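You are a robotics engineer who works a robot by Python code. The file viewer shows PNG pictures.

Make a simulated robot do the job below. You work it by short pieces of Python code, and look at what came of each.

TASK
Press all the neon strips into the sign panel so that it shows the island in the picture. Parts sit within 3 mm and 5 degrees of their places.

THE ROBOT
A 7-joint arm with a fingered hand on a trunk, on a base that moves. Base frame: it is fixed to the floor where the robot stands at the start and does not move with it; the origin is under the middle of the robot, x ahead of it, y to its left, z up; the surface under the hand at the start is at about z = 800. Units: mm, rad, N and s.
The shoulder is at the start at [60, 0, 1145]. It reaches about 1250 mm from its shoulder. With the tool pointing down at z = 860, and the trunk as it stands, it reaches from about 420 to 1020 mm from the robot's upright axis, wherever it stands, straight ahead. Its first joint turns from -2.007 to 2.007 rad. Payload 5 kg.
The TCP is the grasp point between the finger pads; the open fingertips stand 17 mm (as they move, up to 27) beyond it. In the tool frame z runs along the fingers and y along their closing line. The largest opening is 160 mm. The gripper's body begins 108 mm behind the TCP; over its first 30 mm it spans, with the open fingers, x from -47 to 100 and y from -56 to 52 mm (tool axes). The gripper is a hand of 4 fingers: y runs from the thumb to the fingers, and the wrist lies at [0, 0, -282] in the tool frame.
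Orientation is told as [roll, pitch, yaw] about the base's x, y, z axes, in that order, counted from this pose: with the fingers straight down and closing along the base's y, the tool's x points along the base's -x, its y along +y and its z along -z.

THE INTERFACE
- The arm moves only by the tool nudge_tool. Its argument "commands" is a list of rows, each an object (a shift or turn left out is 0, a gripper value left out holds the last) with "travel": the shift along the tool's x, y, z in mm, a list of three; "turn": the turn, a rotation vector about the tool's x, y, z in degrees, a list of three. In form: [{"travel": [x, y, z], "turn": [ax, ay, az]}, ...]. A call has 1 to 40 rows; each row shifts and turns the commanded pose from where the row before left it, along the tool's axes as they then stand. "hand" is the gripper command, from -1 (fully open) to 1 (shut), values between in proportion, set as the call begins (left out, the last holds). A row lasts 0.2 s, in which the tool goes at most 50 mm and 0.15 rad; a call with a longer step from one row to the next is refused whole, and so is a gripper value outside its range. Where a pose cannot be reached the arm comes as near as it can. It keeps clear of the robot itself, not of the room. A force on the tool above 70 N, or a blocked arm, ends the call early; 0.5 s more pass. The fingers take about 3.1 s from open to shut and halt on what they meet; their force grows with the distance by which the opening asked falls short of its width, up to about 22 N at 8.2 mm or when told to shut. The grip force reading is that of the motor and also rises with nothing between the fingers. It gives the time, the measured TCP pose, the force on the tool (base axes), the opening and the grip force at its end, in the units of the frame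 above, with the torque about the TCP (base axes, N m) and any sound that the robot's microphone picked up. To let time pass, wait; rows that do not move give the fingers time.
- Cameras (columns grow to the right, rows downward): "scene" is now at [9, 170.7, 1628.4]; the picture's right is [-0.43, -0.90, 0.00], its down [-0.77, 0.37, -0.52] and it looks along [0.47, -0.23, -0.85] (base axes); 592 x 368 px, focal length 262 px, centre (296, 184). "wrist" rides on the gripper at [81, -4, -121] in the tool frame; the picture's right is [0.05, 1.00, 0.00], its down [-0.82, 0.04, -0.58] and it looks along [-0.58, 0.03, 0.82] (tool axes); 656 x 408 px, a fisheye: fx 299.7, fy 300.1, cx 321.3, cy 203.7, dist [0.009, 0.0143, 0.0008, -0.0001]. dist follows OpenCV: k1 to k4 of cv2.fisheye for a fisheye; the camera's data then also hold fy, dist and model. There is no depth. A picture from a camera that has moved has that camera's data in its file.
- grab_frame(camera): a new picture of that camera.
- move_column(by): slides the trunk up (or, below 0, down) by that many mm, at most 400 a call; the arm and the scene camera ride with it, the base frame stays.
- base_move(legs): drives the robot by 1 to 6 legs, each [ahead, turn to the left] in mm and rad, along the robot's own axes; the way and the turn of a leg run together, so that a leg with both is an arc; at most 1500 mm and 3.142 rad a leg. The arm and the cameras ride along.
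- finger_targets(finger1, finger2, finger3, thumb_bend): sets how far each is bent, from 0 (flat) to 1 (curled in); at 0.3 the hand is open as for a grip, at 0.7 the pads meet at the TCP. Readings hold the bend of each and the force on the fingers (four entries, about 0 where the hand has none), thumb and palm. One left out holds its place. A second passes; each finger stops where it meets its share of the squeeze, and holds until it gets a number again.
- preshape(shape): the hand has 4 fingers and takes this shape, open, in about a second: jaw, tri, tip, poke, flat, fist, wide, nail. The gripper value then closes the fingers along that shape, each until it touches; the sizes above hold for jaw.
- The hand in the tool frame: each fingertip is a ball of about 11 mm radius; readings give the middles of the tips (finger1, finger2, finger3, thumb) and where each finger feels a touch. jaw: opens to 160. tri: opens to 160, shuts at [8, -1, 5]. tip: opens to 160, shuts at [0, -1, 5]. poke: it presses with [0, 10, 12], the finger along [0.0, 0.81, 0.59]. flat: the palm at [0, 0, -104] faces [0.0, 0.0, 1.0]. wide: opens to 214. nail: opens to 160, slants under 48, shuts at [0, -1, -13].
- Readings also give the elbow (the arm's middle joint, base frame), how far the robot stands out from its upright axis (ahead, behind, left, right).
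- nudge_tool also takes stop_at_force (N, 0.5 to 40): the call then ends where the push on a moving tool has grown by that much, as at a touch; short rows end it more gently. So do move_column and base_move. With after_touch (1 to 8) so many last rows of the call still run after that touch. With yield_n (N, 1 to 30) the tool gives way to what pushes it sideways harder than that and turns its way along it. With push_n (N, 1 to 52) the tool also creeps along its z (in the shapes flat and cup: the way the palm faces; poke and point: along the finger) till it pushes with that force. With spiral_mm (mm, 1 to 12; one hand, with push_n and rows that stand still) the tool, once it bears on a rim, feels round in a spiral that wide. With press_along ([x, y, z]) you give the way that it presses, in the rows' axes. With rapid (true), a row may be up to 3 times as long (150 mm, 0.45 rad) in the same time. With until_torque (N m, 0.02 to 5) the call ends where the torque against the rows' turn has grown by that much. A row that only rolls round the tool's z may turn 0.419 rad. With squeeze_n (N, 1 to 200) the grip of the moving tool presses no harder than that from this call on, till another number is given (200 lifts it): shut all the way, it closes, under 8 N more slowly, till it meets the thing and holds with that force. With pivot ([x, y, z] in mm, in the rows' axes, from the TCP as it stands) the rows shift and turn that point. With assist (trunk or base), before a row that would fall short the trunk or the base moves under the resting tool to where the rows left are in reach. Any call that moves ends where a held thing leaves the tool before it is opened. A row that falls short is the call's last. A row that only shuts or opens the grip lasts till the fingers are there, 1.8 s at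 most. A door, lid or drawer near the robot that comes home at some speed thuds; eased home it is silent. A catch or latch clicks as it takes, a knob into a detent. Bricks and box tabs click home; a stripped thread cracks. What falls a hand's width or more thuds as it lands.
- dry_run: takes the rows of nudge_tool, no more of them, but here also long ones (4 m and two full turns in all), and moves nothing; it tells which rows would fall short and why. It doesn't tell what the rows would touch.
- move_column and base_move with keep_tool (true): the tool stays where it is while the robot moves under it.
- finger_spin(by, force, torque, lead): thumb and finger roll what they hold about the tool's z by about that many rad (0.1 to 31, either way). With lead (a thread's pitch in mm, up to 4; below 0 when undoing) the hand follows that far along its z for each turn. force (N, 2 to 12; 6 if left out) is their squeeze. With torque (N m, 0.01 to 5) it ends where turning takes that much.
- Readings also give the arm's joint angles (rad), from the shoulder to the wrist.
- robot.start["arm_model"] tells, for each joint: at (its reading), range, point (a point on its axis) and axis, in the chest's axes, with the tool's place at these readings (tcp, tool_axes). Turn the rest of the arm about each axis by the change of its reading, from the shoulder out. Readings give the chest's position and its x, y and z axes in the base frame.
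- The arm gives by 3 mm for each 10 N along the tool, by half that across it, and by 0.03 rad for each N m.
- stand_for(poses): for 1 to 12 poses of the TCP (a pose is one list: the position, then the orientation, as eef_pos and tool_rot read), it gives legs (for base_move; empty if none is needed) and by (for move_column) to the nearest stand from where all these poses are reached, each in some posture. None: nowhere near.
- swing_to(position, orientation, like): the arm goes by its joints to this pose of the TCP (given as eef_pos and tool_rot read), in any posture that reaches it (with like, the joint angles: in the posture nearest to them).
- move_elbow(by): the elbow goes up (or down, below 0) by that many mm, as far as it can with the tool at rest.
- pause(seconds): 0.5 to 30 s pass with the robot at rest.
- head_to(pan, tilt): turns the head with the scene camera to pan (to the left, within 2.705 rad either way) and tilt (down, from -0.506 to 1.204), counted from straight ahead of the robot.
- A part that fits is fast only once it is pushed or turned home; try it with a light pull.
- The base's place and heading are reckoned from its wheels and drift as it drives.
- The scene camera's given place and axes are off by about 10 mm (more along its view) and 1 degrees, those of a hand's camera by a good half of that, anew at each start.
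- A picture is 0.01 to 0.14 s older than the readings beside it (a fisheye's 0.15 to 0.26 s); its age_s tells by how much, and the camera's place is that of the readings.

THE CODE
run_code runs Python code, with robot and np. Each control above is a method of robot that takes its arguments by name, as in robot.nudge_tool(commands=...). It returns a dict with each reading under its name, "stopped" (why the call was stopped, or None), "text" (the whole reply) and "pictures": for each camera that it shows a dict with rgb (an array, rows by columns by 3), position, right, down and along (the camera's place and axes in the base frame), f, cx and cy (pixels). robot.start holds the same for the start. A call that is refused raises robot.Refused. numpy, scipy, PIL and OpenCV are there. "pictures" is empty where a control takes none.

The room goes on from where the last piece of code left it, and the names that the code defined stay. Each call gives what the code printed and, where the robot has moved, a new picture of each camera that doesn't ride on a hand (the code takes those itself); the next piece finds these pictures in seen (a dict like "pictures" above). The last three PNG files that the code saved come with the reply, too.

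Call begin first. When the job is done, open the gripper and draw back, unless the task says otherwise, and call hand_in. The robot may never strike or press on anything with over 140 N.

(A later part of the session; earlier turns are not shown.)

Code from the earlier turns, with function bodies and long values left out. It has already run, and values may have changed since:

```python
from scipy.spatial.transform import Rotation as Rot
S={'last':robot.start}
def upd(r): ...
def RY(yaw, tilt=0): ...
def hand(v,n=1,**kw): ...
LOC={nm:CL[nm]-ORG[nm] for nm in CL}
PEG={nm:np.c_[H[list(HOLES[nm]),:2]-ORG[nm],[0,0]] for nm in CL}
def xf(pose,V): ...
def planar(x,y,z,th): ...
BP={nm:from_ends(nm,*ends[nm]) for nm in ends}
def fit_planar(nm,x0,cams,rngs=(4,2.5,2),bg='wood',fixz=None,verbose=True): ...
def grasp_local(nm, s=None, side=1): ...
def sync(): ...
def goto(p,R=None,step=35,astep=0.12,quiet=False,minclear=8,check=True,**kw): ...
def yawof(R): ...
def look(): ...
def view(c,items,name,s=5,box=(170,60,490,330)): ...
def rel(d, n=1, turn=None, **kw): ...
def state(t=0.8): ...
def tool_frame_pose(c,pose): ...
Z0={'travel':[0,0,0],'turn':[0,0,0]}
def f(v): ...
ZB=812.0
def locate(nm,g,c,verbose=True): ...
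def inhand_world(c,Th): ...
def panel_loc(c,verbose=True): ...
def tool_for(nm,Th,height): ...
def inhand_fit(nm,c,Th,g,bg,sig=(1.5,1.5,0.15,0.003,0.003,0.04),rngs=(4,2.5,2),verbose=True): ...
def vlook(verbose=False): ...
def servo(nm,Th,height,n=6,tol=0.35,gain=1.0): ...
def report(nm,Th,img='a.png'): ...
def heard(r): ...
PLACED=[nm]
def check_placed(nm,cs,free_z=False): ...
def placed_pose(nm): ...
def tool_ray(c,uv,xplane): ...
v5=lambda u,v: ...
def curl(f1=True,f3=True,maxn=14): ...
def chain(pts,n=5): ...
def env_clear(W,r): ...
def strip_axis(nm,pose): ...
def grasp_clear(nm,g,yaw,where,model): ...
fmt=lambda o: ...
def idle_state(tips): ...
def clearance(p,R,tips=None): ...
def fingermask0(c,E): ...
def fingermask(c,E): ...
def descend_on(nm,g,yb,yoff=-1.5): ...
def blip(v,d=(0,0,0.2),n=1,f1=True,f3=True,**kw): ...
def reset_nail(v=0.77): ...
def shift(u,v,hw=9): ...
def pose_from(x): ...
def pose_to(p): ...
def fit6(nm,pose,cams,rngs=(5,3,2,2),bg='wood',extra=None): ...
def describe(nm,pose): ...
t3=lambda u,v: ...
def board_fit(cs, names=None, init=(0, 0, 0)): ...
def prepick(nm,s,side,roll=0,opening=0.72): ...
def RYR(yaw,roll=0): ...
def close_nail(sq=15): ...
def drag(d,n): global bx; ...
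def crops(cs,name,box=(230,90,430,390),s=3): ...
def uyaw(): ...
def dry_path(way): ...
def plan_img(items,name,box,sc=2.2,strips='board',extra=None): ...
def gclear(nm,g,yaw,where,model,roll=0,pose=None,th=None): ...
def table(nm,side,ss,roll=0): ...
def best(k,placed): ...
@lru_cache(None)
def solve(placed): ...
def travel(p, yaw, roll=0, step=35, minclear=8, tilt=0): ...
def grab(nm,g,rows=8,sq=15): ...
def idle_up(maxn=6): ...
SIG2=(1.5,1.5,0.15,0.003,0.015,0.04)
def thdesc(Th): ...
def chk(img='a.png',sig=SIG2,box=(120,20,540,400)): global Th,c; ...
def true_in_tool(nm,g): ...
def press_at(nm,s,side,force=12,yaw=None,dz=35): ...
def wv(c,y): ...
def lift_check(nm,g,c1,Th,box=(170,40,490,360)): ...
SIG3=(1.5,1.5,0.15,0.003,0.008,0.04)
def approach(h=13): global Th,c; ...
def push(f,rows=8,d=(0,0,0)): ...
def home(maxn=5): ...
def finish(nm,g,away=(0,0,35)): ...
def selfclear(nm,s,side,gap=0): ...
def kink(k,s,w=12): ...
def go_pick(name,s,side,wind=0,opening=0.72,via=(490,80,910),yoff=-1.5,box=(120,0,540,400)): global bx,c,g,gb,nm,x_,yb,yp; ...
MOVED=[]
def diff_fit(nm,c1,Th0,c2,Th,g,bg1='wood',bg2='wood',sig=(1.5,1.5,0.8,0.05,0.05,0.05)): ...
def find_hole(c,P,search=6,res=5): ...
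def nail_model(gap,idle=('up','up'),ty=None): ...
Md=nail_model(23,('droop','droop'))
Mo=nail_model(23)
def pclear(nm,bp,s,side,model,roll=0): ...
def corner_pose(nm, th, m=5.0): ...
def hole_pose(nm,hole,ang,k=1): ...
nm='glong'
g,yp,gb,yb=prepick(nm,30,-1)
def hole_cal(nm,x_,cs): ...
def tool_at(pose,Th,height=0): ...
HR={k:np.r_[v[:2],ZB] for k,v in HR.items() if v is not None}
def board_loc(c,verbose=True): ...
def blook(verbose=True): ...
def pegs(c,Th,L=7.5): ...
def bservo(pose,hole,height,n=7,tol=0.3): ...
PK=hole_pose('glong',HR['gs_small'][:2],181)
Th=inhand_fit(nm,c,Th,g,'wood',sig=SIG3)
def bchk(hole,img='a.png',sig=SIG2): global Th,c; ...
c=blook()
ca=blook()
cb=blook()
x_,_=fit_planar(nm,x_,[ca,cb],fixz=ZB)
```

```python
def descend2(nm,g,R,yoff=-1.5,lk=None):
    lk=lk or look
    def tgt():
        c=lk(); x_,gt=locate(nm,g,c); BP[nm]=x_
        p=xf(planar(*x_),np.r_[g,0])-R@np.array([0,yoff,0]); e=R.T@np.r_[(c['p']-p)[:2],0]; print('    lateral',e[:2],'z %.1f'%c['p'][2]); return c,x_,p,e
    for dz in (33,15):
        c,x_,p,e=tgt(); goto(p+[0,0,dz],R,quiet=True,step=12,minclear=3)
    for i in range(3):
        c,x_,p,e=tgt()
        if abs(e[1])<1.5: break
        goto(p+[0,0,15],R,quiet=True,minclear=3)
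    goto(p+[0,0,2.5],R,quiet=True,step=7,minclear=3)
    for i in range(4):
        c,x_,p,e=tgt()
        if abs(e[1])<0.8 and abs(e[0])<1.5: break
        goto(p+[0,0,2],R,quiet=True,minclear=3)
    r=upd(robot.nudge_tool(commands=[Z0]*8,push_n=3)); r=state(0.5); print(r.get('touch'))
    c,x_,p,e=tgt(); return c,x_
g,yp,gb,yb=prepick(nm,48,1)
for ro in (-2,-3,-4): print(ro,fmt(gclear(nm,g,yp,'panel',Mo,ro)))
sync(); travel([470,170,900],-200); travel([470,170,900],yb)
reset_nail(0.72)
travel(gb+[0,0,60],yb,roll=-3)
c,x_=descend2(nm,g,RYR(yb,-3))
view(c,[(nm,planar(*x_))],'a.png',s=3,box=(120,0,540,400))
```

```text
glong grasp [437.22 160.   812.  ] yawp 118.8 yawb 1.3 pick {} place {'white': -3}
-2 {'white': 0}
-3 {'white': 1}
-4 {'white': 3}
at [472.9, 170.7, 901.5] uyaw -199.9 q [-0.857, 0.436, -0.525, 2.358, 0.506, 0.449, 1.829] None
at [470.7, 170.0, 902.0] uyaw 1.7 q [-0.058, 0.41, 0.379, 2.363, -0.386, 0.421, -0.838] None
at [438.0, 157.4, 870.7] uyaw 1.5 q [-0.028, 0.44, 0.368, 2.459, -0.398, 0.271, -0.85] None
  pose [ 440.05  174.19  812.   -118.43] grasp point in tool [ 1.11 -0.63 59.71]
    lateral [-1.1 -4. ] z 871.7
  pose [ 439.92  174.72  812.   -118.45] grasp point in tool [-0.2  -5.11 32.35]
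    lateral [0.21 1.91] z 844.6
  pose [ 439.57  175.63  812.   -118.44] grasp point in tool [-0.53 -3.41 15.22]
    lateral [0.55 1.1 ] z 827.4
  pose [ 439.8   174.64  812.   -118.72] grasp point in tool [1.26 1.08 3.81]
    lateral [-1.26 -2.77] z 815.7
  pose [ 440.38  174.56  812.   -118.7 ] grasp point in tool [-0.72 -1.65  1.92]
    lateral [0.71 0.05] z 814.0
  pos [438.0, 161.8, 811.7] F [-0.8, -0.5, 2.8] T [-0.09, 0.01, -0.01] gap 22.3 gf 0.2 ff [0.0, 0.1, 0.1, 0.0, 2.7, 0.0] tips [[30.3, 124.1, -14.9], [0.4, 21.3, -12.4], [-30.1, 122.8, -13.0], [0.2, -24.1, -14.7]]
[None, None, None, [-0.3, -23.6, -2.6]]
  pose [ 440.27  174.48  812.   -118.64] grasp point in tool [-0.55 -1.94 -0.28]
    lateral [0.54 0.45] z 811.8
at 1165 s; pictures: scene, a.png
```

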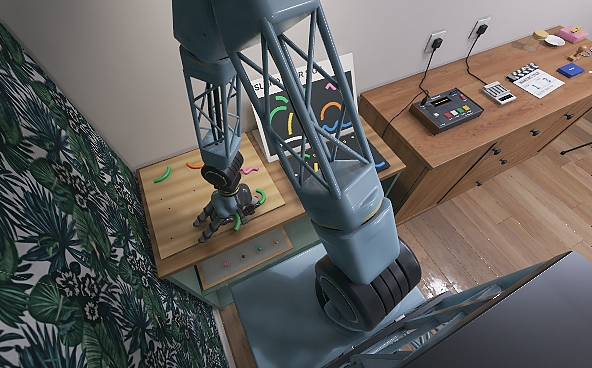

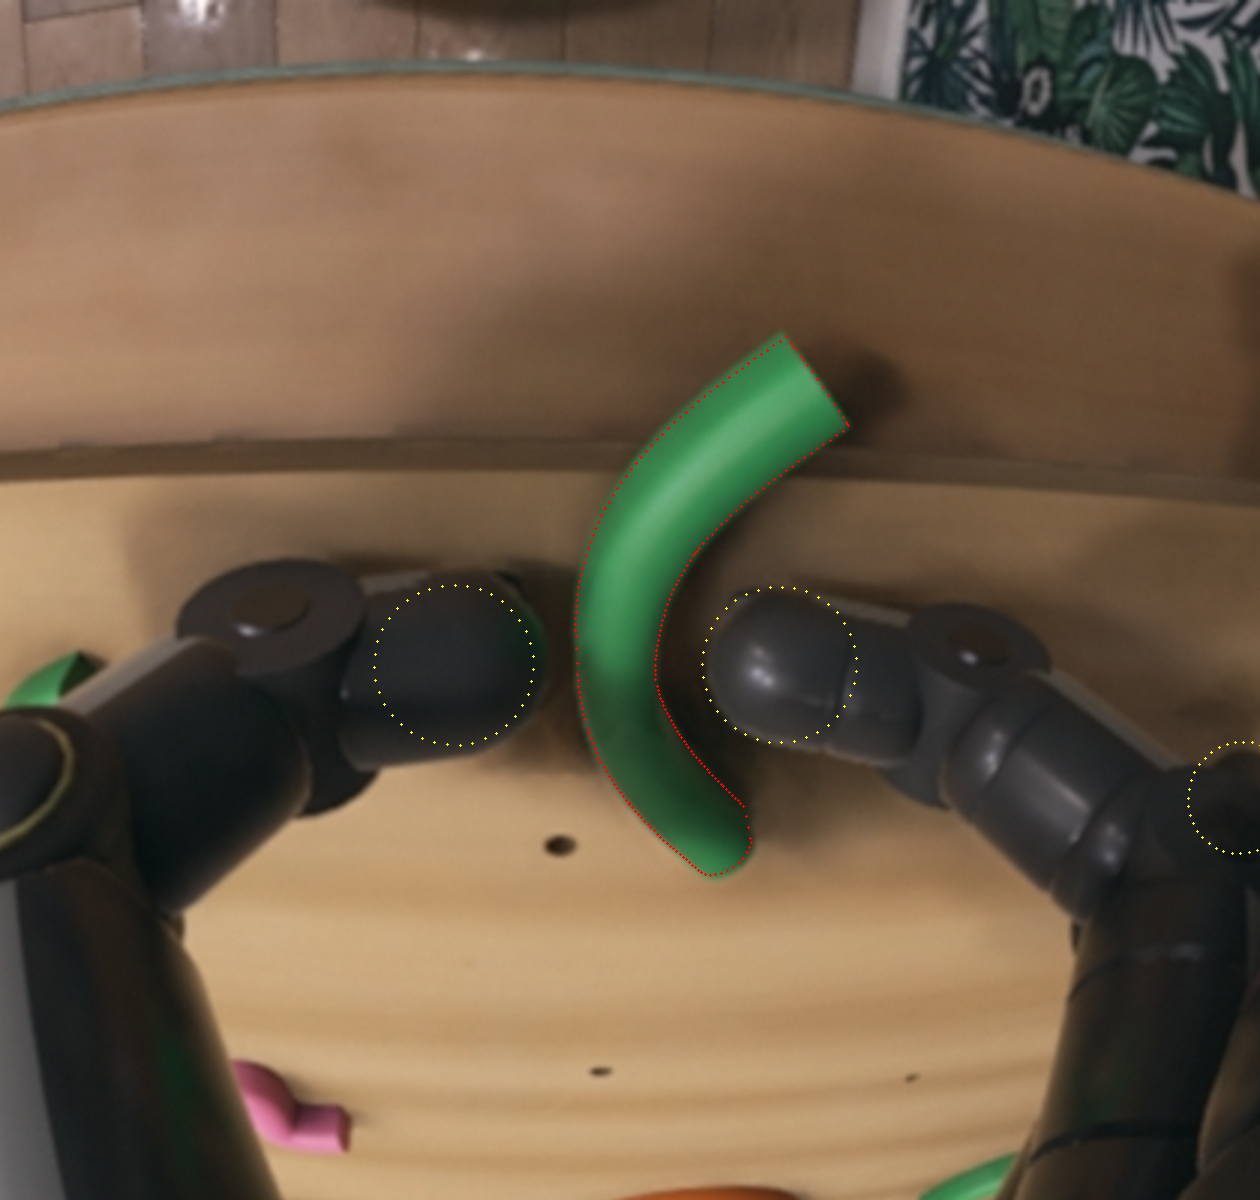

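```python
def grab(nm,g,rows=8,sq=15,pn=3):
    r=upd(robot.nudge_tool(commands=[Z0]*rows,hand=1.0,squeeze_n=sq,push_n=pn))
    print('  closed: gap',r['finger_gap'],'ff',r['finger forces'],'tips',r['fingertips'],'F',r['contact_force'],r['stopped'])
    c1=look(); x_,_=locate(nm,g,c1); return c1,x_,tool_frame_pose(c1,planar(*x_))
c1,x_,Th0=grab(nm,g,rows=7,pn=5); print(S['last'].get('touch'))
Th=lift_check(nm,g,c1,Th0,box=(170,40,490,360))
c2=S['c']; Th=diff_fit(nm,c1,Th0,c2,Th,g); thdesc(Th)
```

```text
closed: gap 6.0 ff [3.8, 10.7, 3.4, 0.0, 12.3, 0.0] tips [[29.8, 99.8, 2.2], [0.9, 10.1, -11.7], [-29.8, 108.2, -2.3], [0.1, -17.0, -15.1]] F [0.2, 1.7, 6.7] None
  pose [ 439.92  175.08  812.   -117.24] grasp point in tool [-0.56 -2.84 -0.87]
[[23.3, 99.9, 5.1], [2.2, 3.4, -7.1], [-29.8, 106.6, 7.4], [-1.8, -8.7, -7.6]]
None [0.0, 0.8, -0.6] [0.0, 11.0, 0.0, 0.1, 11.2, 0.0]
idle 2 [0.01, 0.74, 0.0, 0.58] [[29.6, 124.3, -14.2], [0.9, 10.1, -11.7], [-30.3, 126.5, -15.5], [0.1, -17.0, -15.1]] [0.0, 11.0, 0.0, 0.0, 11.2, 0.0] 11.1
  in hand: n 165 mad 0.41 shift [ 0.08 -0.2   0.  ] turn [ 0.08  0.2  -0.75] grow 0.11
  strip up in tool [ 0.01 -0.07  1.  ] g [-0.46 -3.05 -0.87]
  diff n 163 mad 0.20 shift [ 0.83 -0.36 -1.78] turn [ 1.61  1.15 -0.69] +- [0.43 0.33 0.13] grow -0.86
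  strip up in tool [ 0.02 -0.1   0.99] g [ 0.42 -3.42 -2.68]
at 1174 s; pictures: scene, a.png, b.png
```

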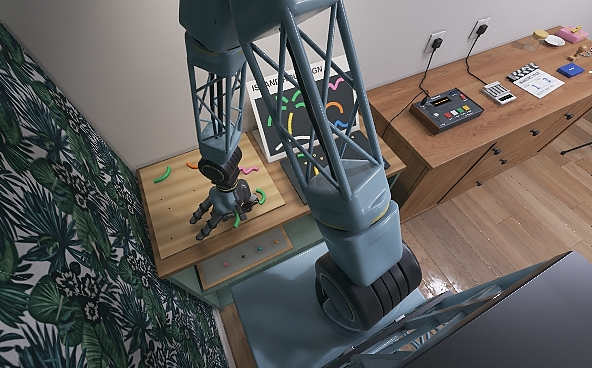

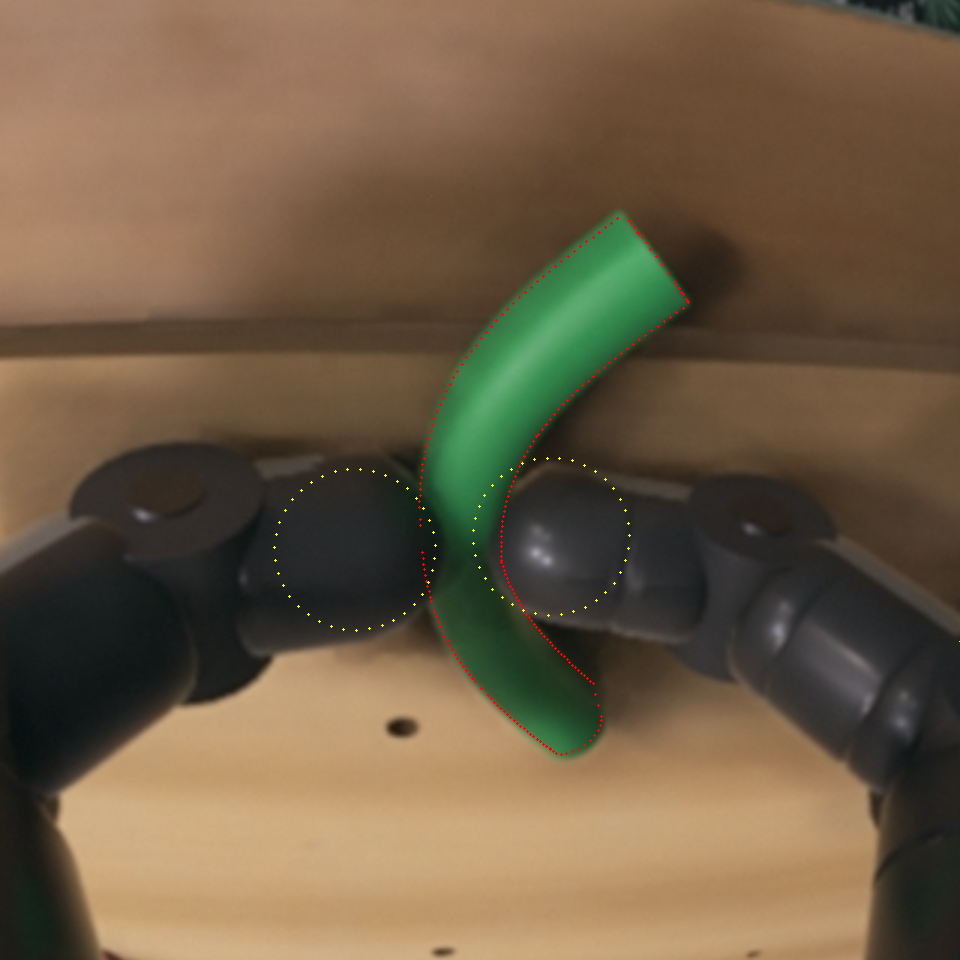

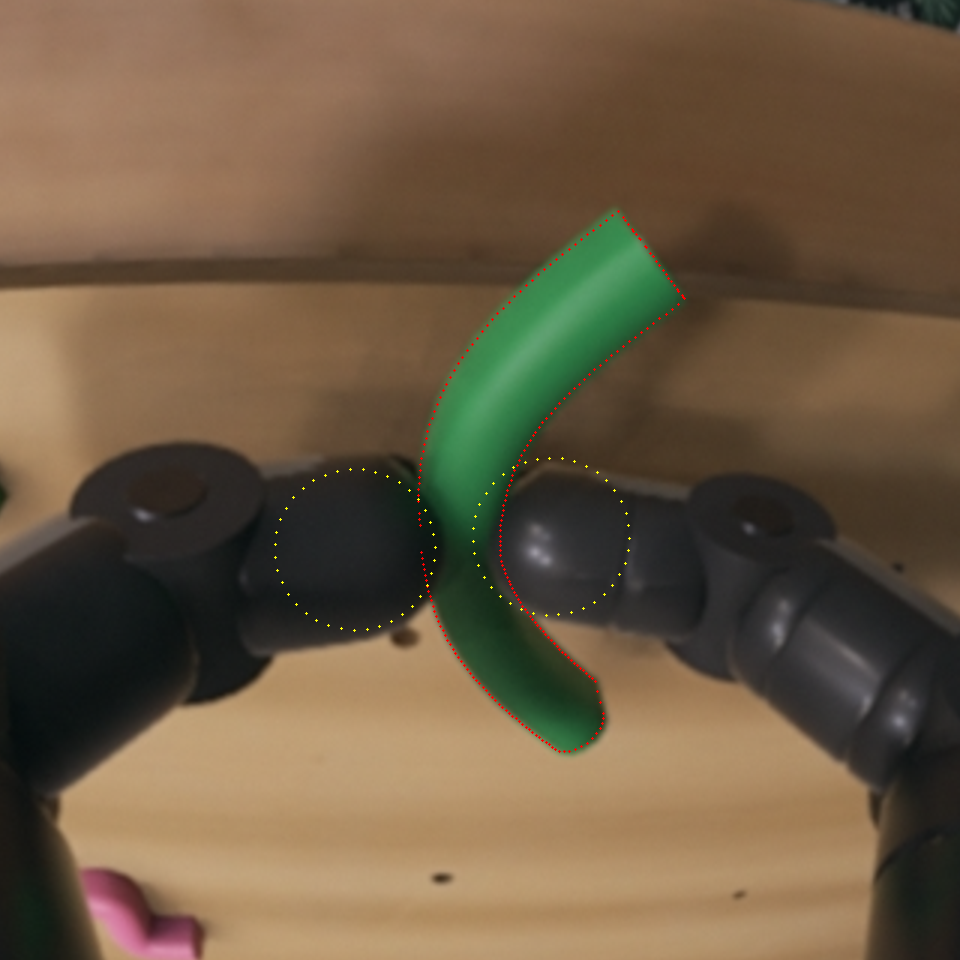

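```python
def carry(Th0,wind,via=(480,60,910),h=45):
    global Th,c
    sync(); rel([0,0,908-S['cmd'][0][2]],5)
    p,R=tool_for(nm,Th0,h); y=yawof(R)+wind; print(p,y,R[:,2],clearance(*tool_for(nm,Th0,0)))
    travel(via,uyaw(),step=25); travel(via,y,step=25)
    travel([min(p[0],520),p[1],905],y,step=25)
    goto(p+[0,0,15],R,step=15,quiet=True); goto(p,R,step=15)
    c=panel_loc(look()); Th=inhand_fit(nm,c,Th0,g,'panel',sig=SIG3); thdesc(Th); print(S['last']['joint angles'],S['last']['fingertips'])
    view(c,[(nm,inhand_world(c,Th))],'a.png',s=3,box=(120,0,540,400))
Th0=inhand_fit(nm,c2,Th0,g,'wood',sig=SIG3)
carry(Th0,-360)
```

```text
in hand: n 163 mad 0.44 shift [ 0.1  -0.2   0.01] turn [ 0.07  0.17 -0.74] grow 0.09
[ 527.86 -115.91  868.89] -242.12046739241714 [-0.07 -0.03 -1.  ] {'left': np.float64(492.84567389533527), 'back': np.float64(191.4175289897421), 'card': np.float64(34.726322350323144)}
at [479.3, 60.7, 909.5] uyaw 1.2 q [0.25, 0.374, 0.433, 2.405, -0.367, 0.424, -1.098] None
at [481.2, 61.3, 907.4] uyaw -242.3 q [-0.73, 0.424, -0.663, 2.409, 0.607, 0.464, 2.215] None
at [519.0, -116.4, 902.1] uyaw -242.1 q [-0.302, 0.499, -0.641, 2.292, 0.618, 0.524, 1.824] None
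t 1188.7 pos [527.6, -115.2, 867.6] rot [0.075, -0.007, 2.056] F [0.0, -1.1, 0.0] T [-0.02, -0.05, 0.0] gap 130.7 gf 11.1 stop None {}
  rings [10, 11, 12] rms 0.11 corr [ 0.56 -0.92  0.31] [ 0.   -0.01  0.03]
  in hand: n 174 mad 0.30 shift [-0.18  0.22 -0.03] turn [ 0.05 -0.44 -0.54] grow 0.72
  strip up in tool [-0.   -0.07  1.  ] g [-0.69 -2.84 -0.9 ]
[-0.318, 0.609, -0.63, 2.238, 0.614, 0.538, 1.869] [[29.4, 124.5, -14.5], [0.9, 10.1, -11.7], [-29.7, 125.9, -16.7], [0.1, -17.0, -15.1]]
at 1189 s; pictures: scene, a.png
```

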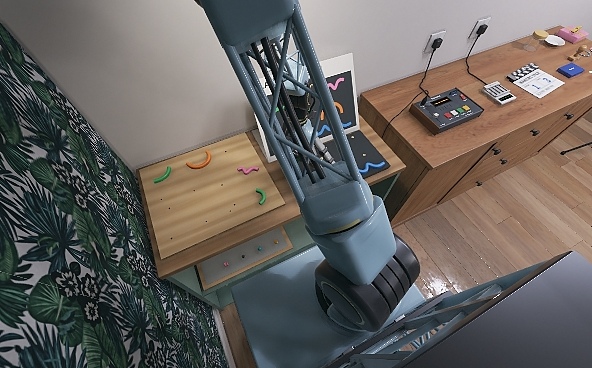

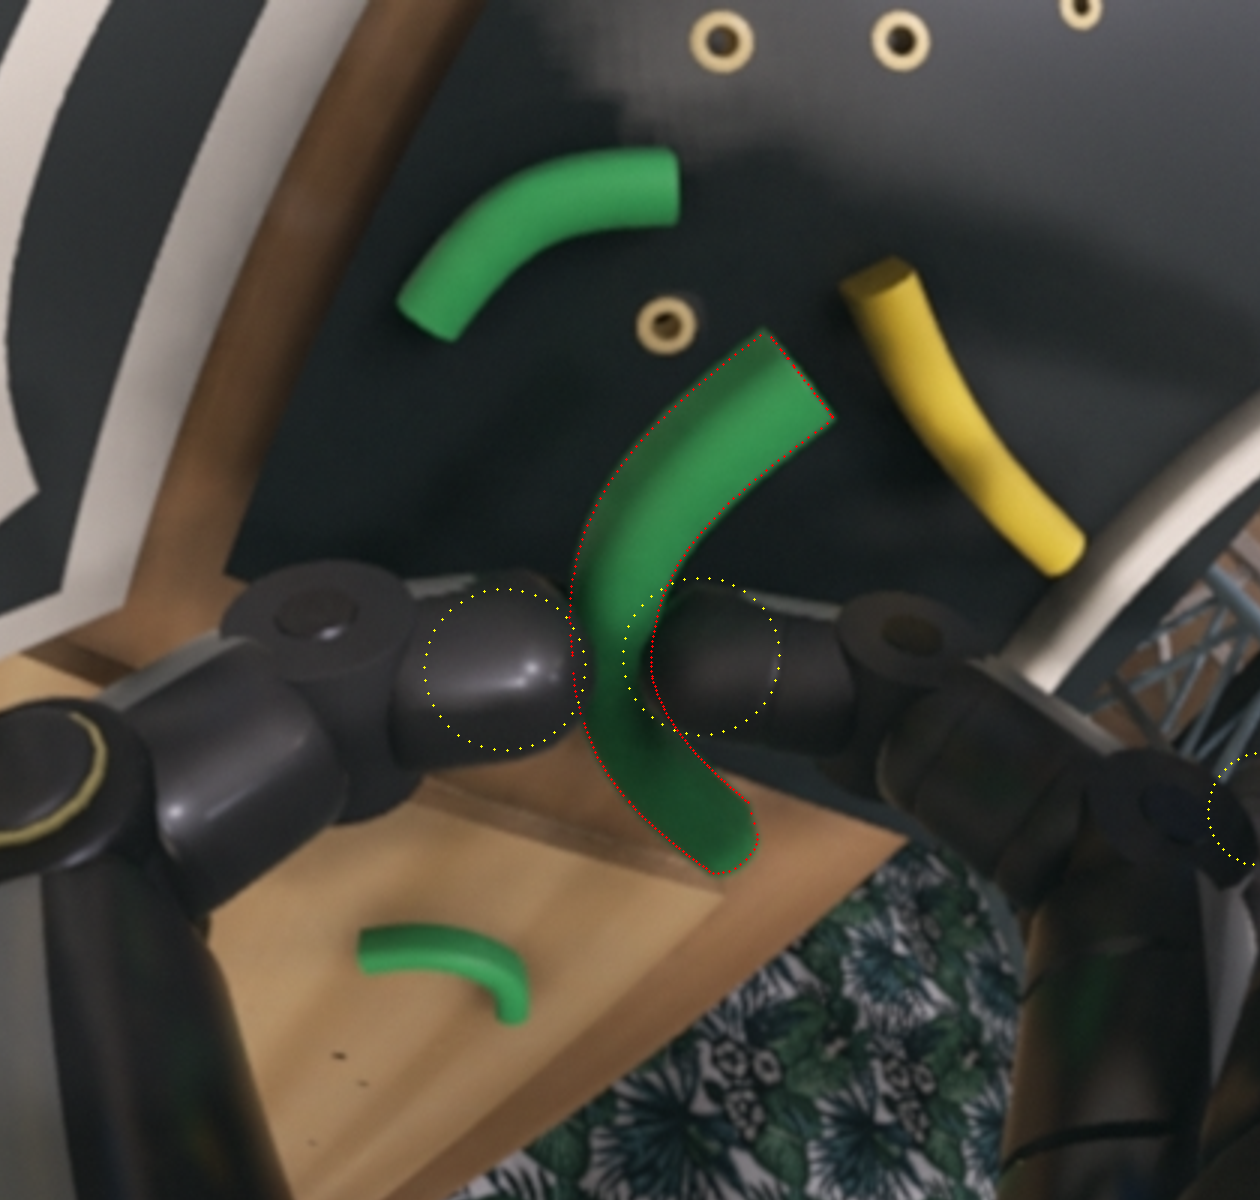

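```python
approach()
F,h_=push(3,8); e=chk(sig=SIG3,box=(120,0,540,400))
```

```text
rings [10, 12] rms 0.07 corr [ 0.6  -0.83 -0.46] [ 0.   -0.    0.02]
  in hand: n 177 mad 0.21 shift [-0.03 -0.03 -0.04] turn [ 0.06  0.02 -0.02] grow 0.78
  strip up in tool [-0.   -0.07  1.  ] g [-0.72 -2.88 -0.94]
  servo 0 peg err [ 0.36 -1.71  0.31 -1.73] h 21.9 ang [ 0.26 -0.18  0.05]
  servo 1 peg err [-0.86  0.15 -0.91  0.12] h 12.4 ang [-0.26  0.04  0.05]
  servo 2 peg err [ 0.94 -0.3   0.86 -0.34] h 12.3 ang [ 0.15 -0.2   0.07]
  servo 3 peg err [-0.89  0.15 -0.48  0.38] h 12.8 ang [-0.33  0.06 -0.4 ]
  servo 4 peg err [-0.5   0.5  -0.59  0.44] h 12.6 ang [0.37 0.29 0.09]
  servo 5 peg err [ 1.11 -1.01  1.08 -1.03] h 13.2 ang [ 0.2  -0.07  0.03]
[-0.267, 0.66, -0.567, 2.236, 0.675, 0.476, 1.829] [[29.4, 124.5, -14.5], [0.9, 10.1, -11.7], [-29.7, 125.9, -16.7], [0.1, -17.0, -15.1]]
  pos [529.1, -116.5, 831.0] F [-1.1, -0.5, 0.7] T [0.02, 0.01, -0.03] gap 130.8 gf 11.1 ff [0.0, 11.2, 0.1, 0.1, 11.1, 0.1] tips [[29.4, 124.5, -14.5], [0.9, 10.1, -11.7], [-29.7, 125.9, -16.7], [0.1, -17.0, -15.1]]
  push 3 None mean [-0.07, 0.23, 0.21] []
  in hand: n 173 mad 0.22 shift [-0.1   0.1  -0.02] turn [ 0.01 -0.42 -0.04] grow 0.89
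  strip up in tool [-0.01 -0.07  1.  ] g [-0.88 -2.78 -0.97]
  peg err [ 0.95 -0.67  0.89 -0.71] h [6.25 6.82] tcp [ 529.2  -116.9   830.33]
at 1200 s; pictures: scene, a.png
```

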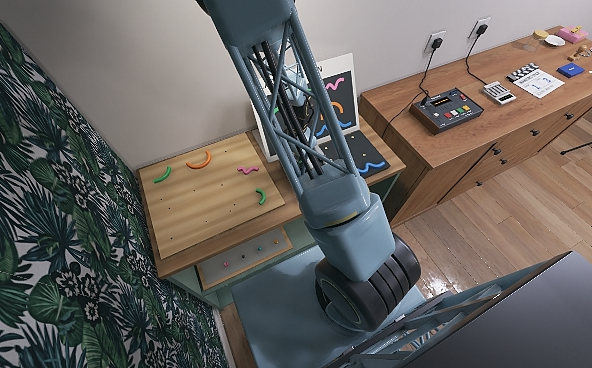

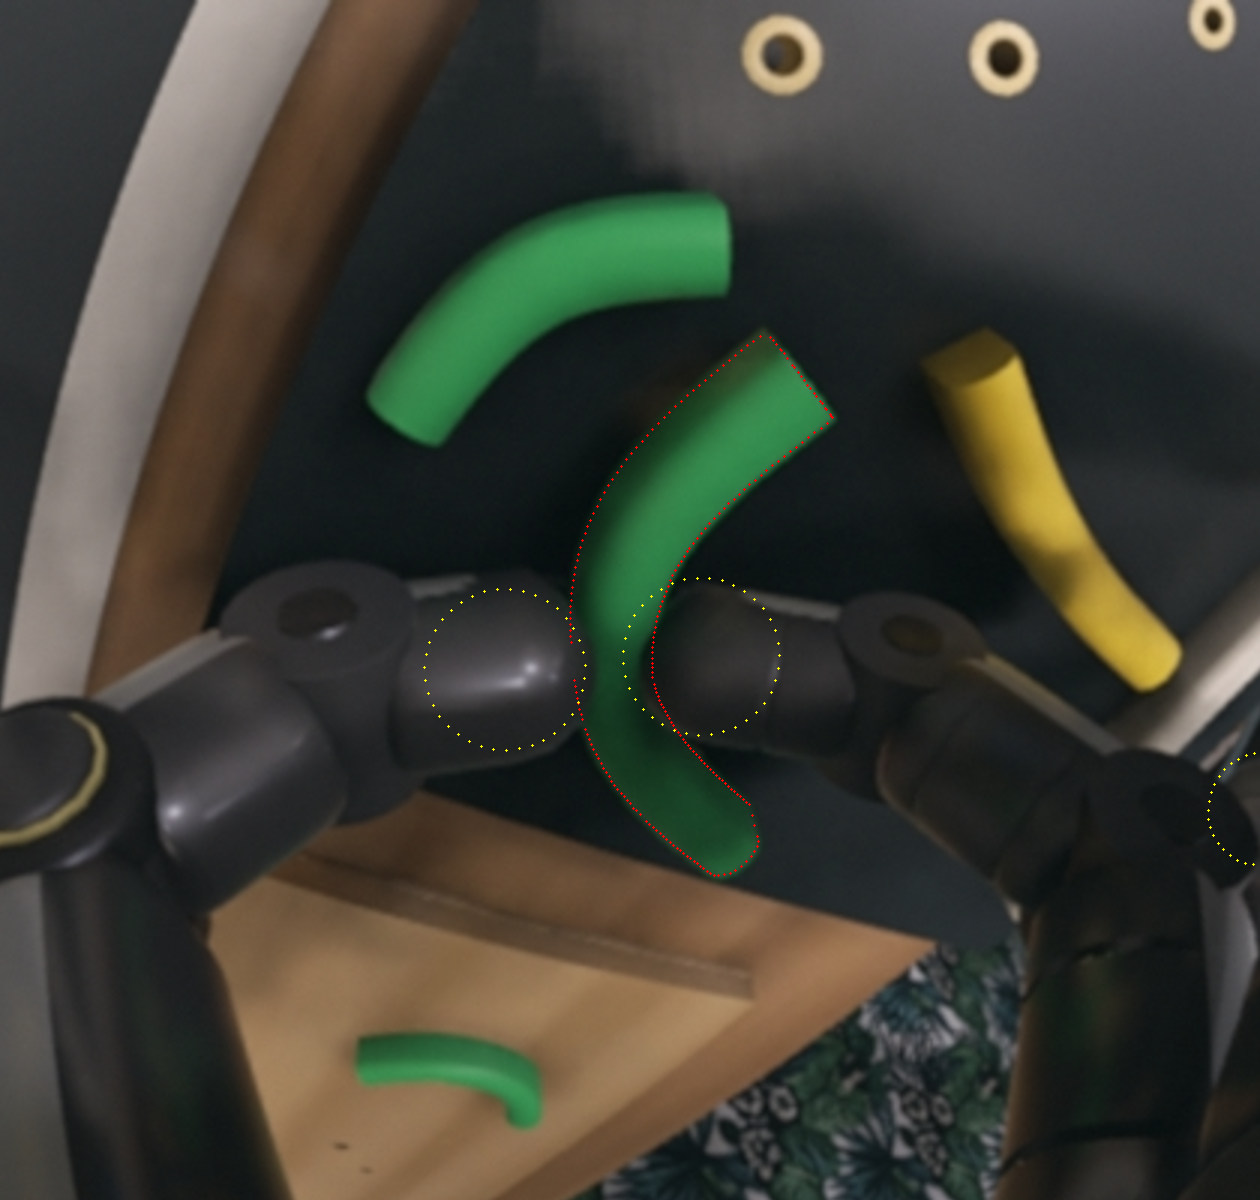

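```python
F,h_=push(3,5,np.r_[-e[:,:2].mean(0)*0.9,0]); e=chk(sig=SIG3,box=(120,0,540,400))
if e[:,2].max()+8<5: print(home()); e=chk(sig=SIG3,box=(120,0,540,400))
```

```text
pos [528.3, -115.6, 829.1] F [0.4, 0.0, 0.7] T [0.03, 0.01, -0.02] gap 130.8 gf 11.9 ff [0.0, 11.1, 0.0, 0.0, 11.7, 0.0] tips [[29.4, 124.5, -14.5], [0.9, 10.1, -11.7], [-29.7, 125.9, -16.7], [0.1, -17.0, -15.1]]
  push 3 None mean [0.31, 0.45, -0.17] []
  in hand: n 168 mad 0.16 shift [-0.02 -0.06 -0.01] turn [ 0.   -1.02 -0.03] grow 0.82
  strip up in tool [-0.03 -0.07  1.  ] g [-1.03 -2.85 -0.98]
  peg err [-0.68  0.41 -0.7   0.37] h [3.67 5.52] tcp [ 527.69 -116.14  828.33]
at 1203 s; pictures: scene, a.png
```

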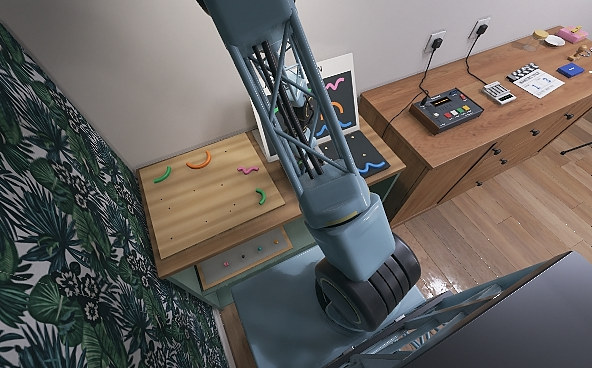

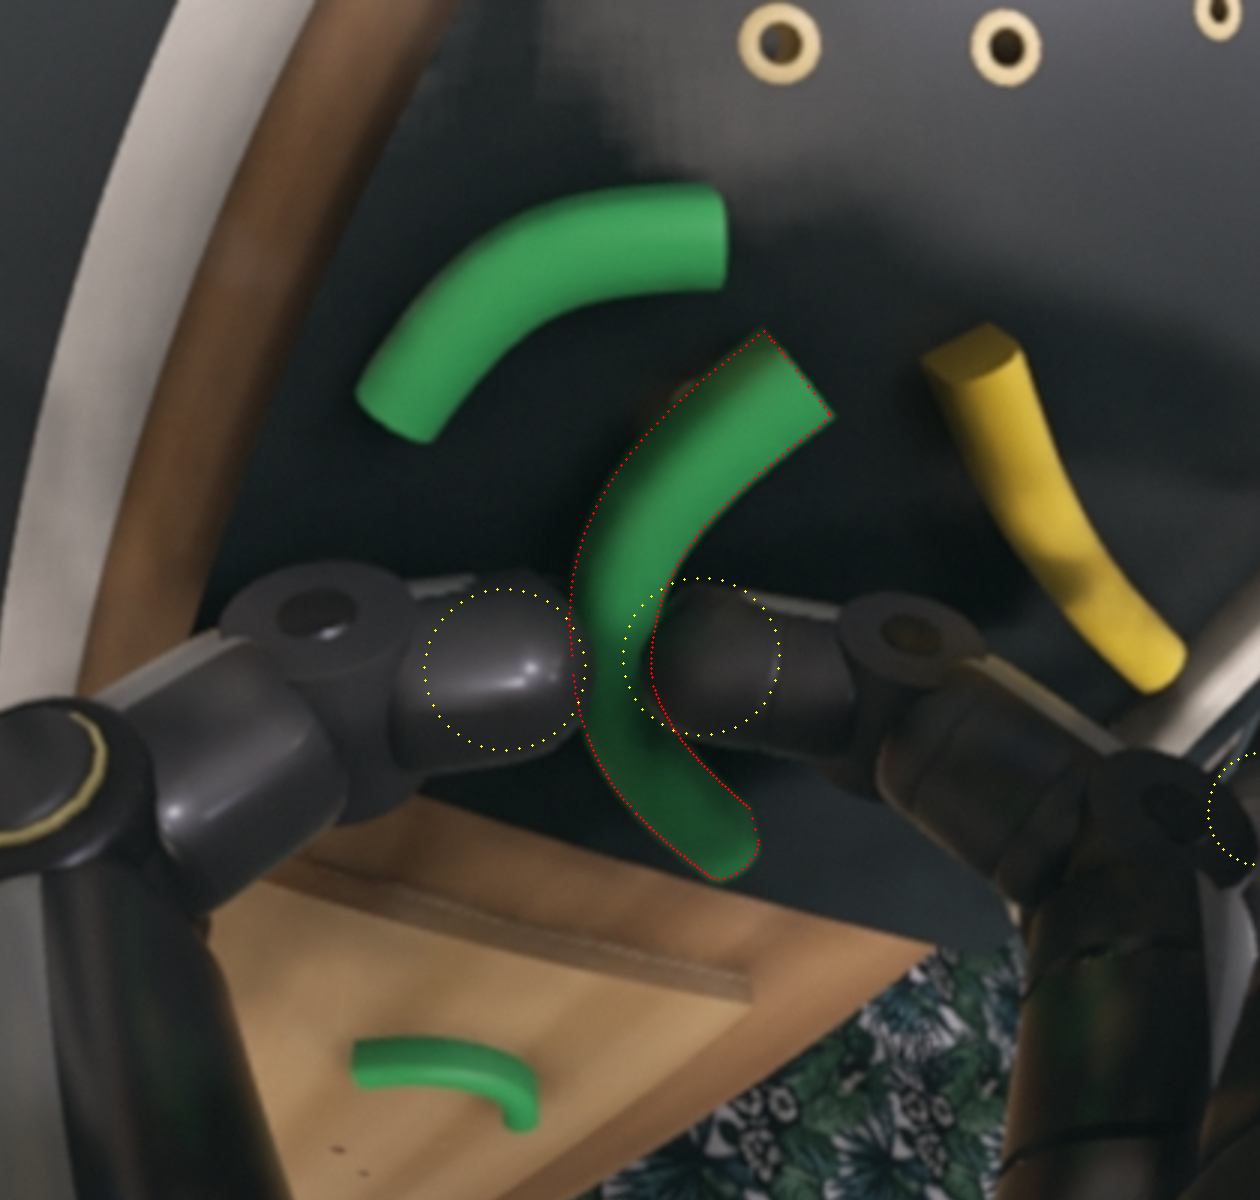

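```python
F,h_=push(3,5,np.r_[-e[:,:2].mean(0)*0.6,0]); e=chk(sig=SIG2,box=(120,0,540,400))
if not h_ and e[:,2].max()+8<4.8: print(home()); e=chk(sig=SIG2,box=(120,0,540,400))
```

```text
pos [526.9, -115.7, 827.3] F [-1.2, 3.0, 0.4] T [-0.03, -0.03, -0.03] gap 130.8 gf 11.2 ff [0.0, 11.0, 0.0, 0.0, 11.6, 0.1] tips [[29.4, 124.5, -14.5], [0.9, 10.1, -11.7], [-29.7, 125.9, -16.7], [0.1, -17.0, -15.1]]
  push 3 None mean [-1.03, 3.42, 0.4] []
  in hand: n 169 mad 0.18 shift [-0.15 -0.01  0.  ] turn [-0.   -0.69  0.05] grow 0.82
  strip up in tool [-0.04 -0.07  1.  ] g [-1.28 -2.86 -0.98]
  peg err [-0.73  0.48 -0.57  0.5 ] h [1.43 4.11] tcp [ 527.88 -116.38  826.48]
  pos [527.6, -115.4, 824.3] F [1.4, 3.0, 2.7] T [-0.01, 0.0, -0.03] gap 130.9 gf 12.8 ff [0.0, 11.8, 0.0, 0.0, 13.4, 0.0] tips [[29.4, 124.5, -14.5], [0.9, 10.1, -11.7], [-29.7, 125.9, -16.7], [0.1, -17.0, -15.1]]
  push 4 None mean [0.85, 2.76, 2.9] []
  in hand: n 152 mad 0.16 shift [-0.17 -0.08 -0.02] turn [-0.04 -0.15  0.12] grow 0.76
  strip up in tool [-0.04 -0.07  1.  ] g [-1.47 -2.93 -1.  ]
  peg err [-1.09  0.68 -0.76  0.8 ] h [-1.61  1.13] tcp [ 527.64 -116.37  823.44]
  pos [528.8, -116.3, 823.2] F [-1.4, 3.6, 6.7] T [-0.02, -0.04, -0.07] gap 130.8 gf 13.5 ff [0.0, 14.0, 0.0, 0.0, 14.3, 0.1] tips [[29.4, 124.5, -14.5], [0.9, 10.1, -11.7], [-29.7, 125.9, -16.7], [0.1, -17.0, -15.1]]
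  push 7 None mean [-1.58, 3.71, 6.82] ['heard: snap']
  in hand: n 158 mad 0.25 shift [-0.1  0.2 -0. ] turn [0.06 1.68 0.06] grow 0.89
  strip up in tool [-0.01 -0.07  1.  ] g [-1.33 -2.74 -1.  ]
  peg err [-1.01  0.6  -0.74  0.75] h [-1.56 -0.84] tcp [ 527.67 -116.02  822.59]
True
  in hand: n 156 mad 0.18 shift [ 0.   -0.01 -0.01] turn [0.04 0.15 0.  ] grow 0.91
  strip up in tool [-0.01 -0.08  1.  ] g [-1.31 -2.75 -1.01]
  peg err [-0.97  0.57 -0.7   0.72] h [-1.48 -0.93] tcp [ 527.67 -116.02  822.59]
at 1213 s; pictures: scene, a.png
```

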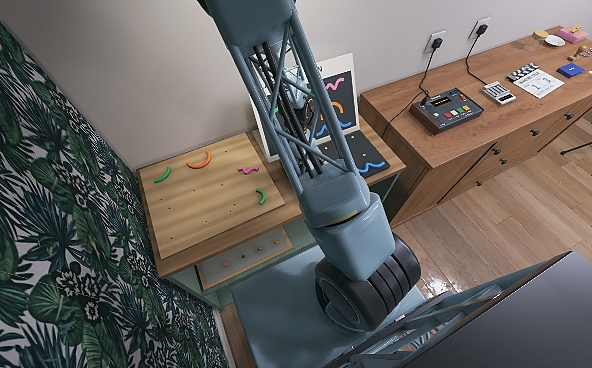

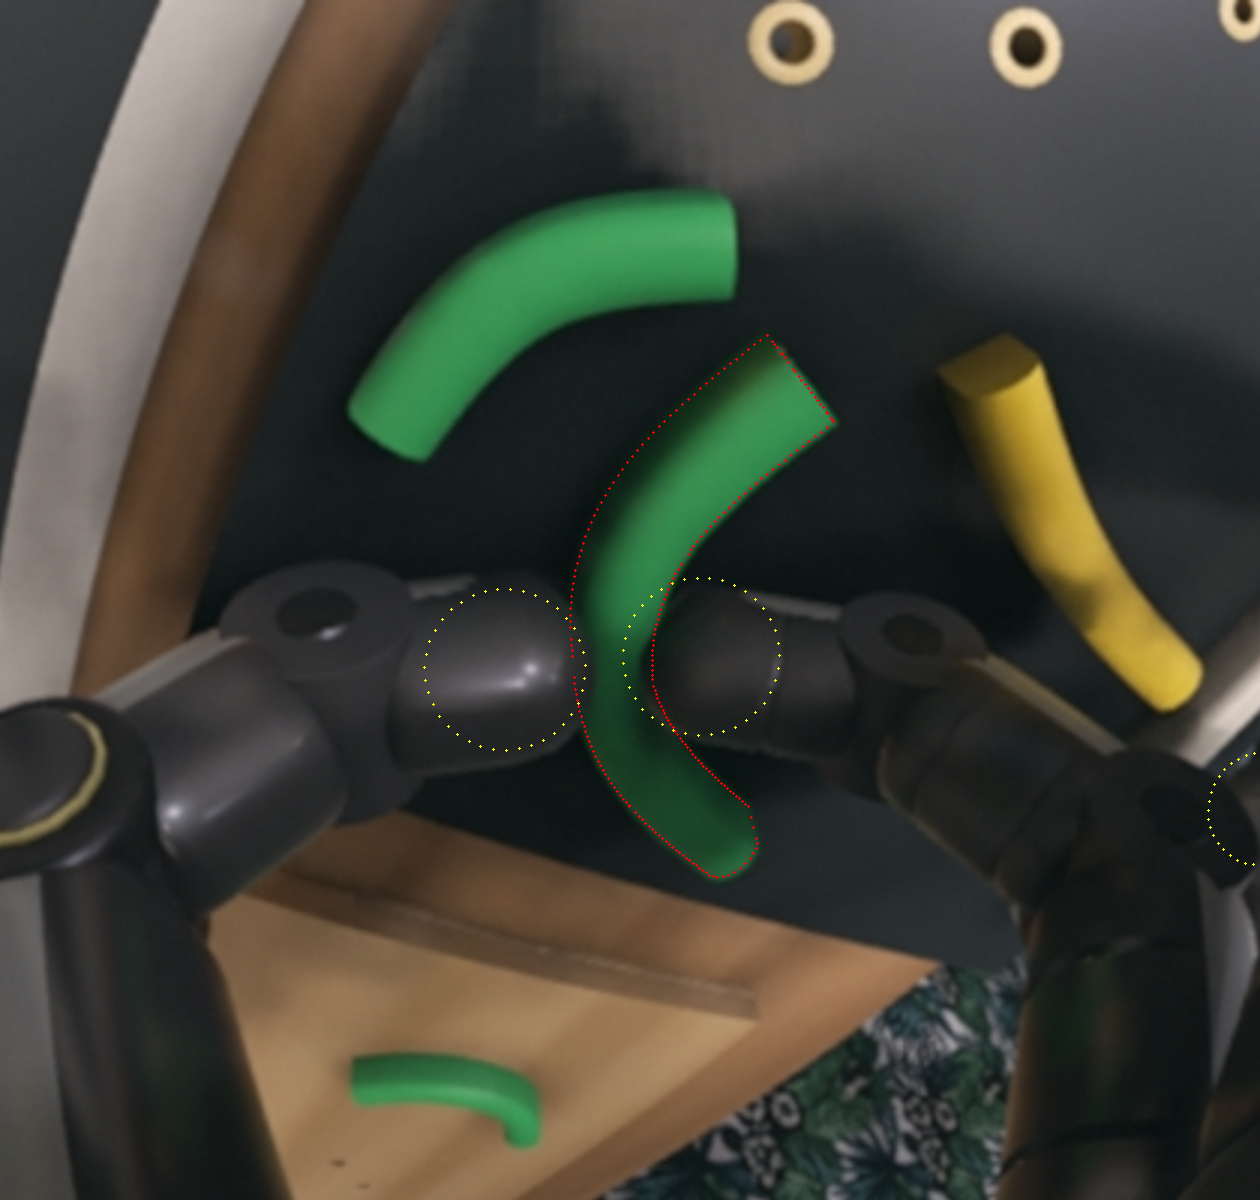

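```python
finish(nm,g,away=(-25,0,45))
```

```text
pos [527.3, -115.3, 823.3] F [-2.2, 3.9, 10.9] T [0.01, -0.03, -0.04] gap 131.9 gf 15.6 ff [0.0, 16.1, 0.0, 0.1, 16.2, 0.0] tips [[30.1, 126.6, -16.5], [0.2, 11.8, -13.1], [-29.7, 125.9, -16.7], [0.1, -17.0, -15.1]]
  push 11 None mean [-1.76, 4.52, 11.92] []
   pull [-0.53, 6.39, 8.71] []   pull [1.44, 5.43, 6.34] []   pull [2.09, 5.19, 3.42] []   pull [1.04, 2.97, 1.35] []   pull [1.08, 2.8, 0.56] []   pull [1.0, 2.21, -1.79] []   pull [1.63, 2.87, -2.62] []
  strip in tool [-0.51 -3.74 -0.73]
  pos [527.5, -116.7, 824.4] F [0.5, -0.4, 0.6] T [0.0, 0.01, 0.01] gap 22.7 gf 0.1 ff [0.0, 0.1, 0.0, 0.1, 0.0, 0.1] tips [[29.9, 125.4, -14.8], [0.2, 21.6, -12.5], [-30.1, 125.8, -15.2], [0.4, -24.0, -13.8]]
no rings
gsmall offset [-0.18 -0.03] dz 0.00 turn -0.14 n [138]
white offset [-1.38  0.19] dz 0.00 turn 0.12 n [160]
yellow offset [-0.72 -0.14] dz 0.00 turn 0.03 n [185]
blue offset [-1.54 -0.46] dz 0.00 turn -0.64 n [123]
glong offset [-0.56  0.62] dz 0.00 turn -0.16 n [229]
at 1232 s; pictures: scene, a.png
```

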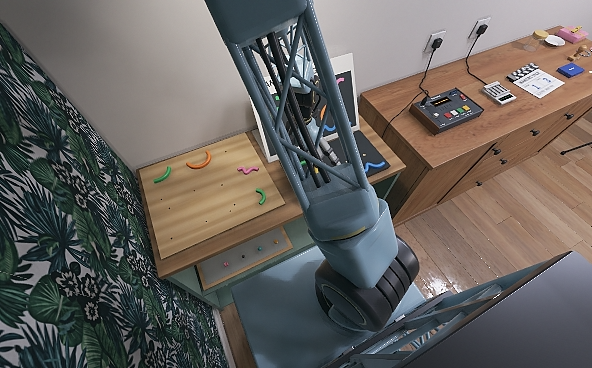

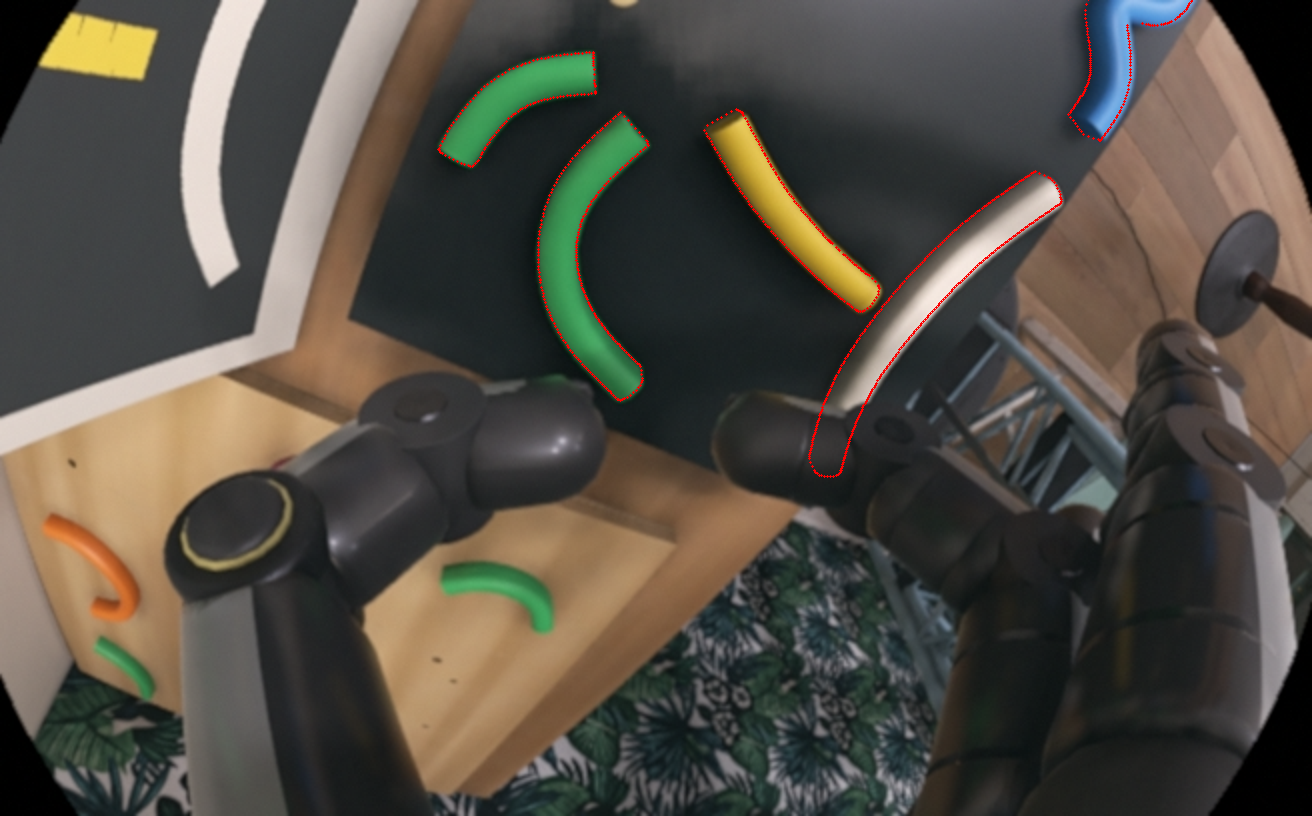

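```python
from scipy.optimize import minimize
def rest_pose(nm,kin,L=7.5,play=1.2):
    C=LOC[nm][::2]; T=np.gradient(C,axis=0); T/=np.linalg.norm(T,axis=1)[:,None]; N=np.c_[-T[:,1],T[:,0]]
    B=np.c_[np.r_[C+5.7*N,C-5.7*N],np.zeros(2*len(C))]; com=np.r_[C.mean(0),5.3]; tip=PEG[nm][1-kin]-[0,0,L]
    def mk(x): return Rot.from_rotvec([x[0],x[1],0]).as_matrix()
    z=lambda x,P:(P@mk(x).T)[...,2]+x[2]
    s=minimize(lambda x:z(x,com),[0,0,8],constraints=[{'type':'ineq','fun':lambda x:np.r_[z(x,B),z(x,tip)]}],method='SLSQP')
    R=mk(s.x); print('kin',kin,'tilt %.1f'%np.degrees(np.hypot(*s.x[:2])),'peg root h',z(s.x,PEG[nm]).round(1),'contact s',np.argmin(z(s.x,B))%len(C))
    for ss in (20,25,30,50):
        g_,y_=grasp_local(nm,ss,-1); u=RY(y_).T@(R.T@[0,0,1.]); print('   s',ss,'h %.1f'%z(s.x,np.r_[g_,0]),'world up in matched tool',np.degrees(np.arcsin(u[:2])).round(1))
    return R,s.x[2]
RP={k:rest_pose('gmid',k) for k in (0,1)}
for s in (17,20,23,26,29):
    g_,y_=grasp_local('gmid',s,-1)
    print(s,'yp %.0f'%y_,[ (ro,fmt({k:v for k,v in gclear('gmid',g_,y_,'panel',Mo,ro).items() if k in PLACED+['card']})) for ro in (1,0,-2)], 'card %.0f'%gclear('gmid',g_,y_,'panel',Mo,0)['card'])
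for s in (40,45,50,55,60,65):
    g_,y_=grasp_local('gmid',s,1); o=gclear('gmid',g_,y_,'board',Md); print(s,xf(planar(*BP['gmid']),np.r_[g_,0]).round(0),'yb %.0f'%((y_+BP['gmid'][3])%360),{k:int(v) for k,v in o.items() if v<40})
```

```text
kin 0 tilt 11.5 peg root h [1.4 7.3] contact s 20
   s 20 h 1.1 world up in matched tool [-0.1 11.5]
   s 25 h 1.2 world up in matched tool [ 1.2 11.4]
   s 30 h 1.4 world up in matched tool [ 2.7 11.2]
   s 50 h 3.2 world up in matched tool [7.6 8.6]
kin 1 tilt 12.2 peg root h [7.3 1.4] contact s 63
   s 20 h 5.3 world up in matched tool [-10.3   6.5]
   s 25 h 4.4 world up in matched tool [-9.5  7.6]
   s 30 h 3.6 world up in matched tool [-8.4  8.8]
   s 50 h 1.6 world up in matched tool [-3.3 11.7]
17 yp 135 [(1, {}), (0, {}), (-2, {})] card 19
20 yp 132 [(1, {}), (0, {}), (-2, {})] card 16
23 yp 128 [(1, {}), (0, {}), (-2, {})] card 12
26 yp 124 [(1, {}), (0, {}), (-2, {'card': 6})] card 8
29 yp 119 [(1, {'card': 6}), (0, {'card': 5}), (-2, {'card': 2})] card 5
40 [714. 344. 812.] yb 124 {'back': 24}
45 [711. 348. 812.] yb 117 {'left': 37, 'back': 22}
50 [709. 353. 812.] yb 110 {'left': 32, 'back': 21}
55 [707. 357. 812.] yb 104 {'left': 27, 'back': 20}
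60 [707. 362. 812.] yb 97 {'left': 22, 'back': 20}
65 [706. 367. 812.] yb 92 {'left': 17, 'back': 20}
at 1232 s; pictures: none, as the robot has not moved
```

```python
go_pick('gmid',50,1,via=(500,130,910))
```

```text
gmid grasp [708.95 352.61 812.  ] yawp -90.2 yawb 110.4 pick {} place {'card': -12}
at [497.8, 127.4, 908.5] uyaw -242.7 q [-0.888, 0.478, -0.688, 2.328, 0.613, 0.522, 2.374] None
at [497.5, 128.3, 910.1] uyaw 110.7 q [0.457, 0.543, 0.867, 2.332, -0.796, 0.59, -2.466] None
at [710.7, 351.2, 881.5] uyaw 110.5 q [0.0, 0.96, 0.778, 1.567, -0.785, 0.956, -2.457] None
  board shift [-3.63  0.41 -0.27] mad 0.16 {'gmid': 183}
gmid grasp [707.3  350.58 812.  ] yawp -90.2 yawb 110.2 pick {} place {'card': -12}
  pose [ 720.76  350.07  812.   -159.7 ] grasp point in tool [-0.76  2.64 68.79]
  pose [ 720.55  350.42  812.   -159.58] grasp point in tool [-0.27 -5.01 33.2 ]
  pose [ 720.34  351.46  812.   -159.61] grasp point in tool [ 3.39 -0.94 14.66]
  pose [ 720.38  351.45  812.   -159.65] grasp point in tool [ 3.35 -1.01 14.71]
  pos [706.6, 349.3, 813.4] F [1.3, -0.3, -0.6] T [-0.01, 0.01, -0.01] gap 22.4 gf 0.1 ff [0.0, 0.0, 0.0, 0.0, 0.0, 0.0] tips [[30.0, 125.0, -14.8], [0.4, 21.1, -11.3], [-30.4, 122.2, -12.2], [-0.3, -24.4, -14.0]]
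  pose [ 720.27  350.91  812.   -159.69] grasp point in tool [-0.8  -1.47  1.7 ]
  pos [707.2, 348.5, 809.3] F [-0.1, -0.1, 3.2] T [0.03, -0.02, 0.01] gap 22.3 gf 0.0 ff [0.0, 1.5, 0.0, 0.1, 2.4, 0.0] tips [[30.0, 125.0, -14.8], [0.7, 21.9, -12.7], [-30.4, 122.2, -12.2], [-0.3, -24.4, -14.0]]
[None, [0.1, 18.0, -0.8], None, [0.4, -24.0, 0.0]]
  pose [ 720.65  349.56  812.   -159.88] grasp point in tool [-0.64 -1.08 -2.29]
[795.0, 310.0, 416.0, 350.0]
at 1266 s; pictures: scene, a.png
```

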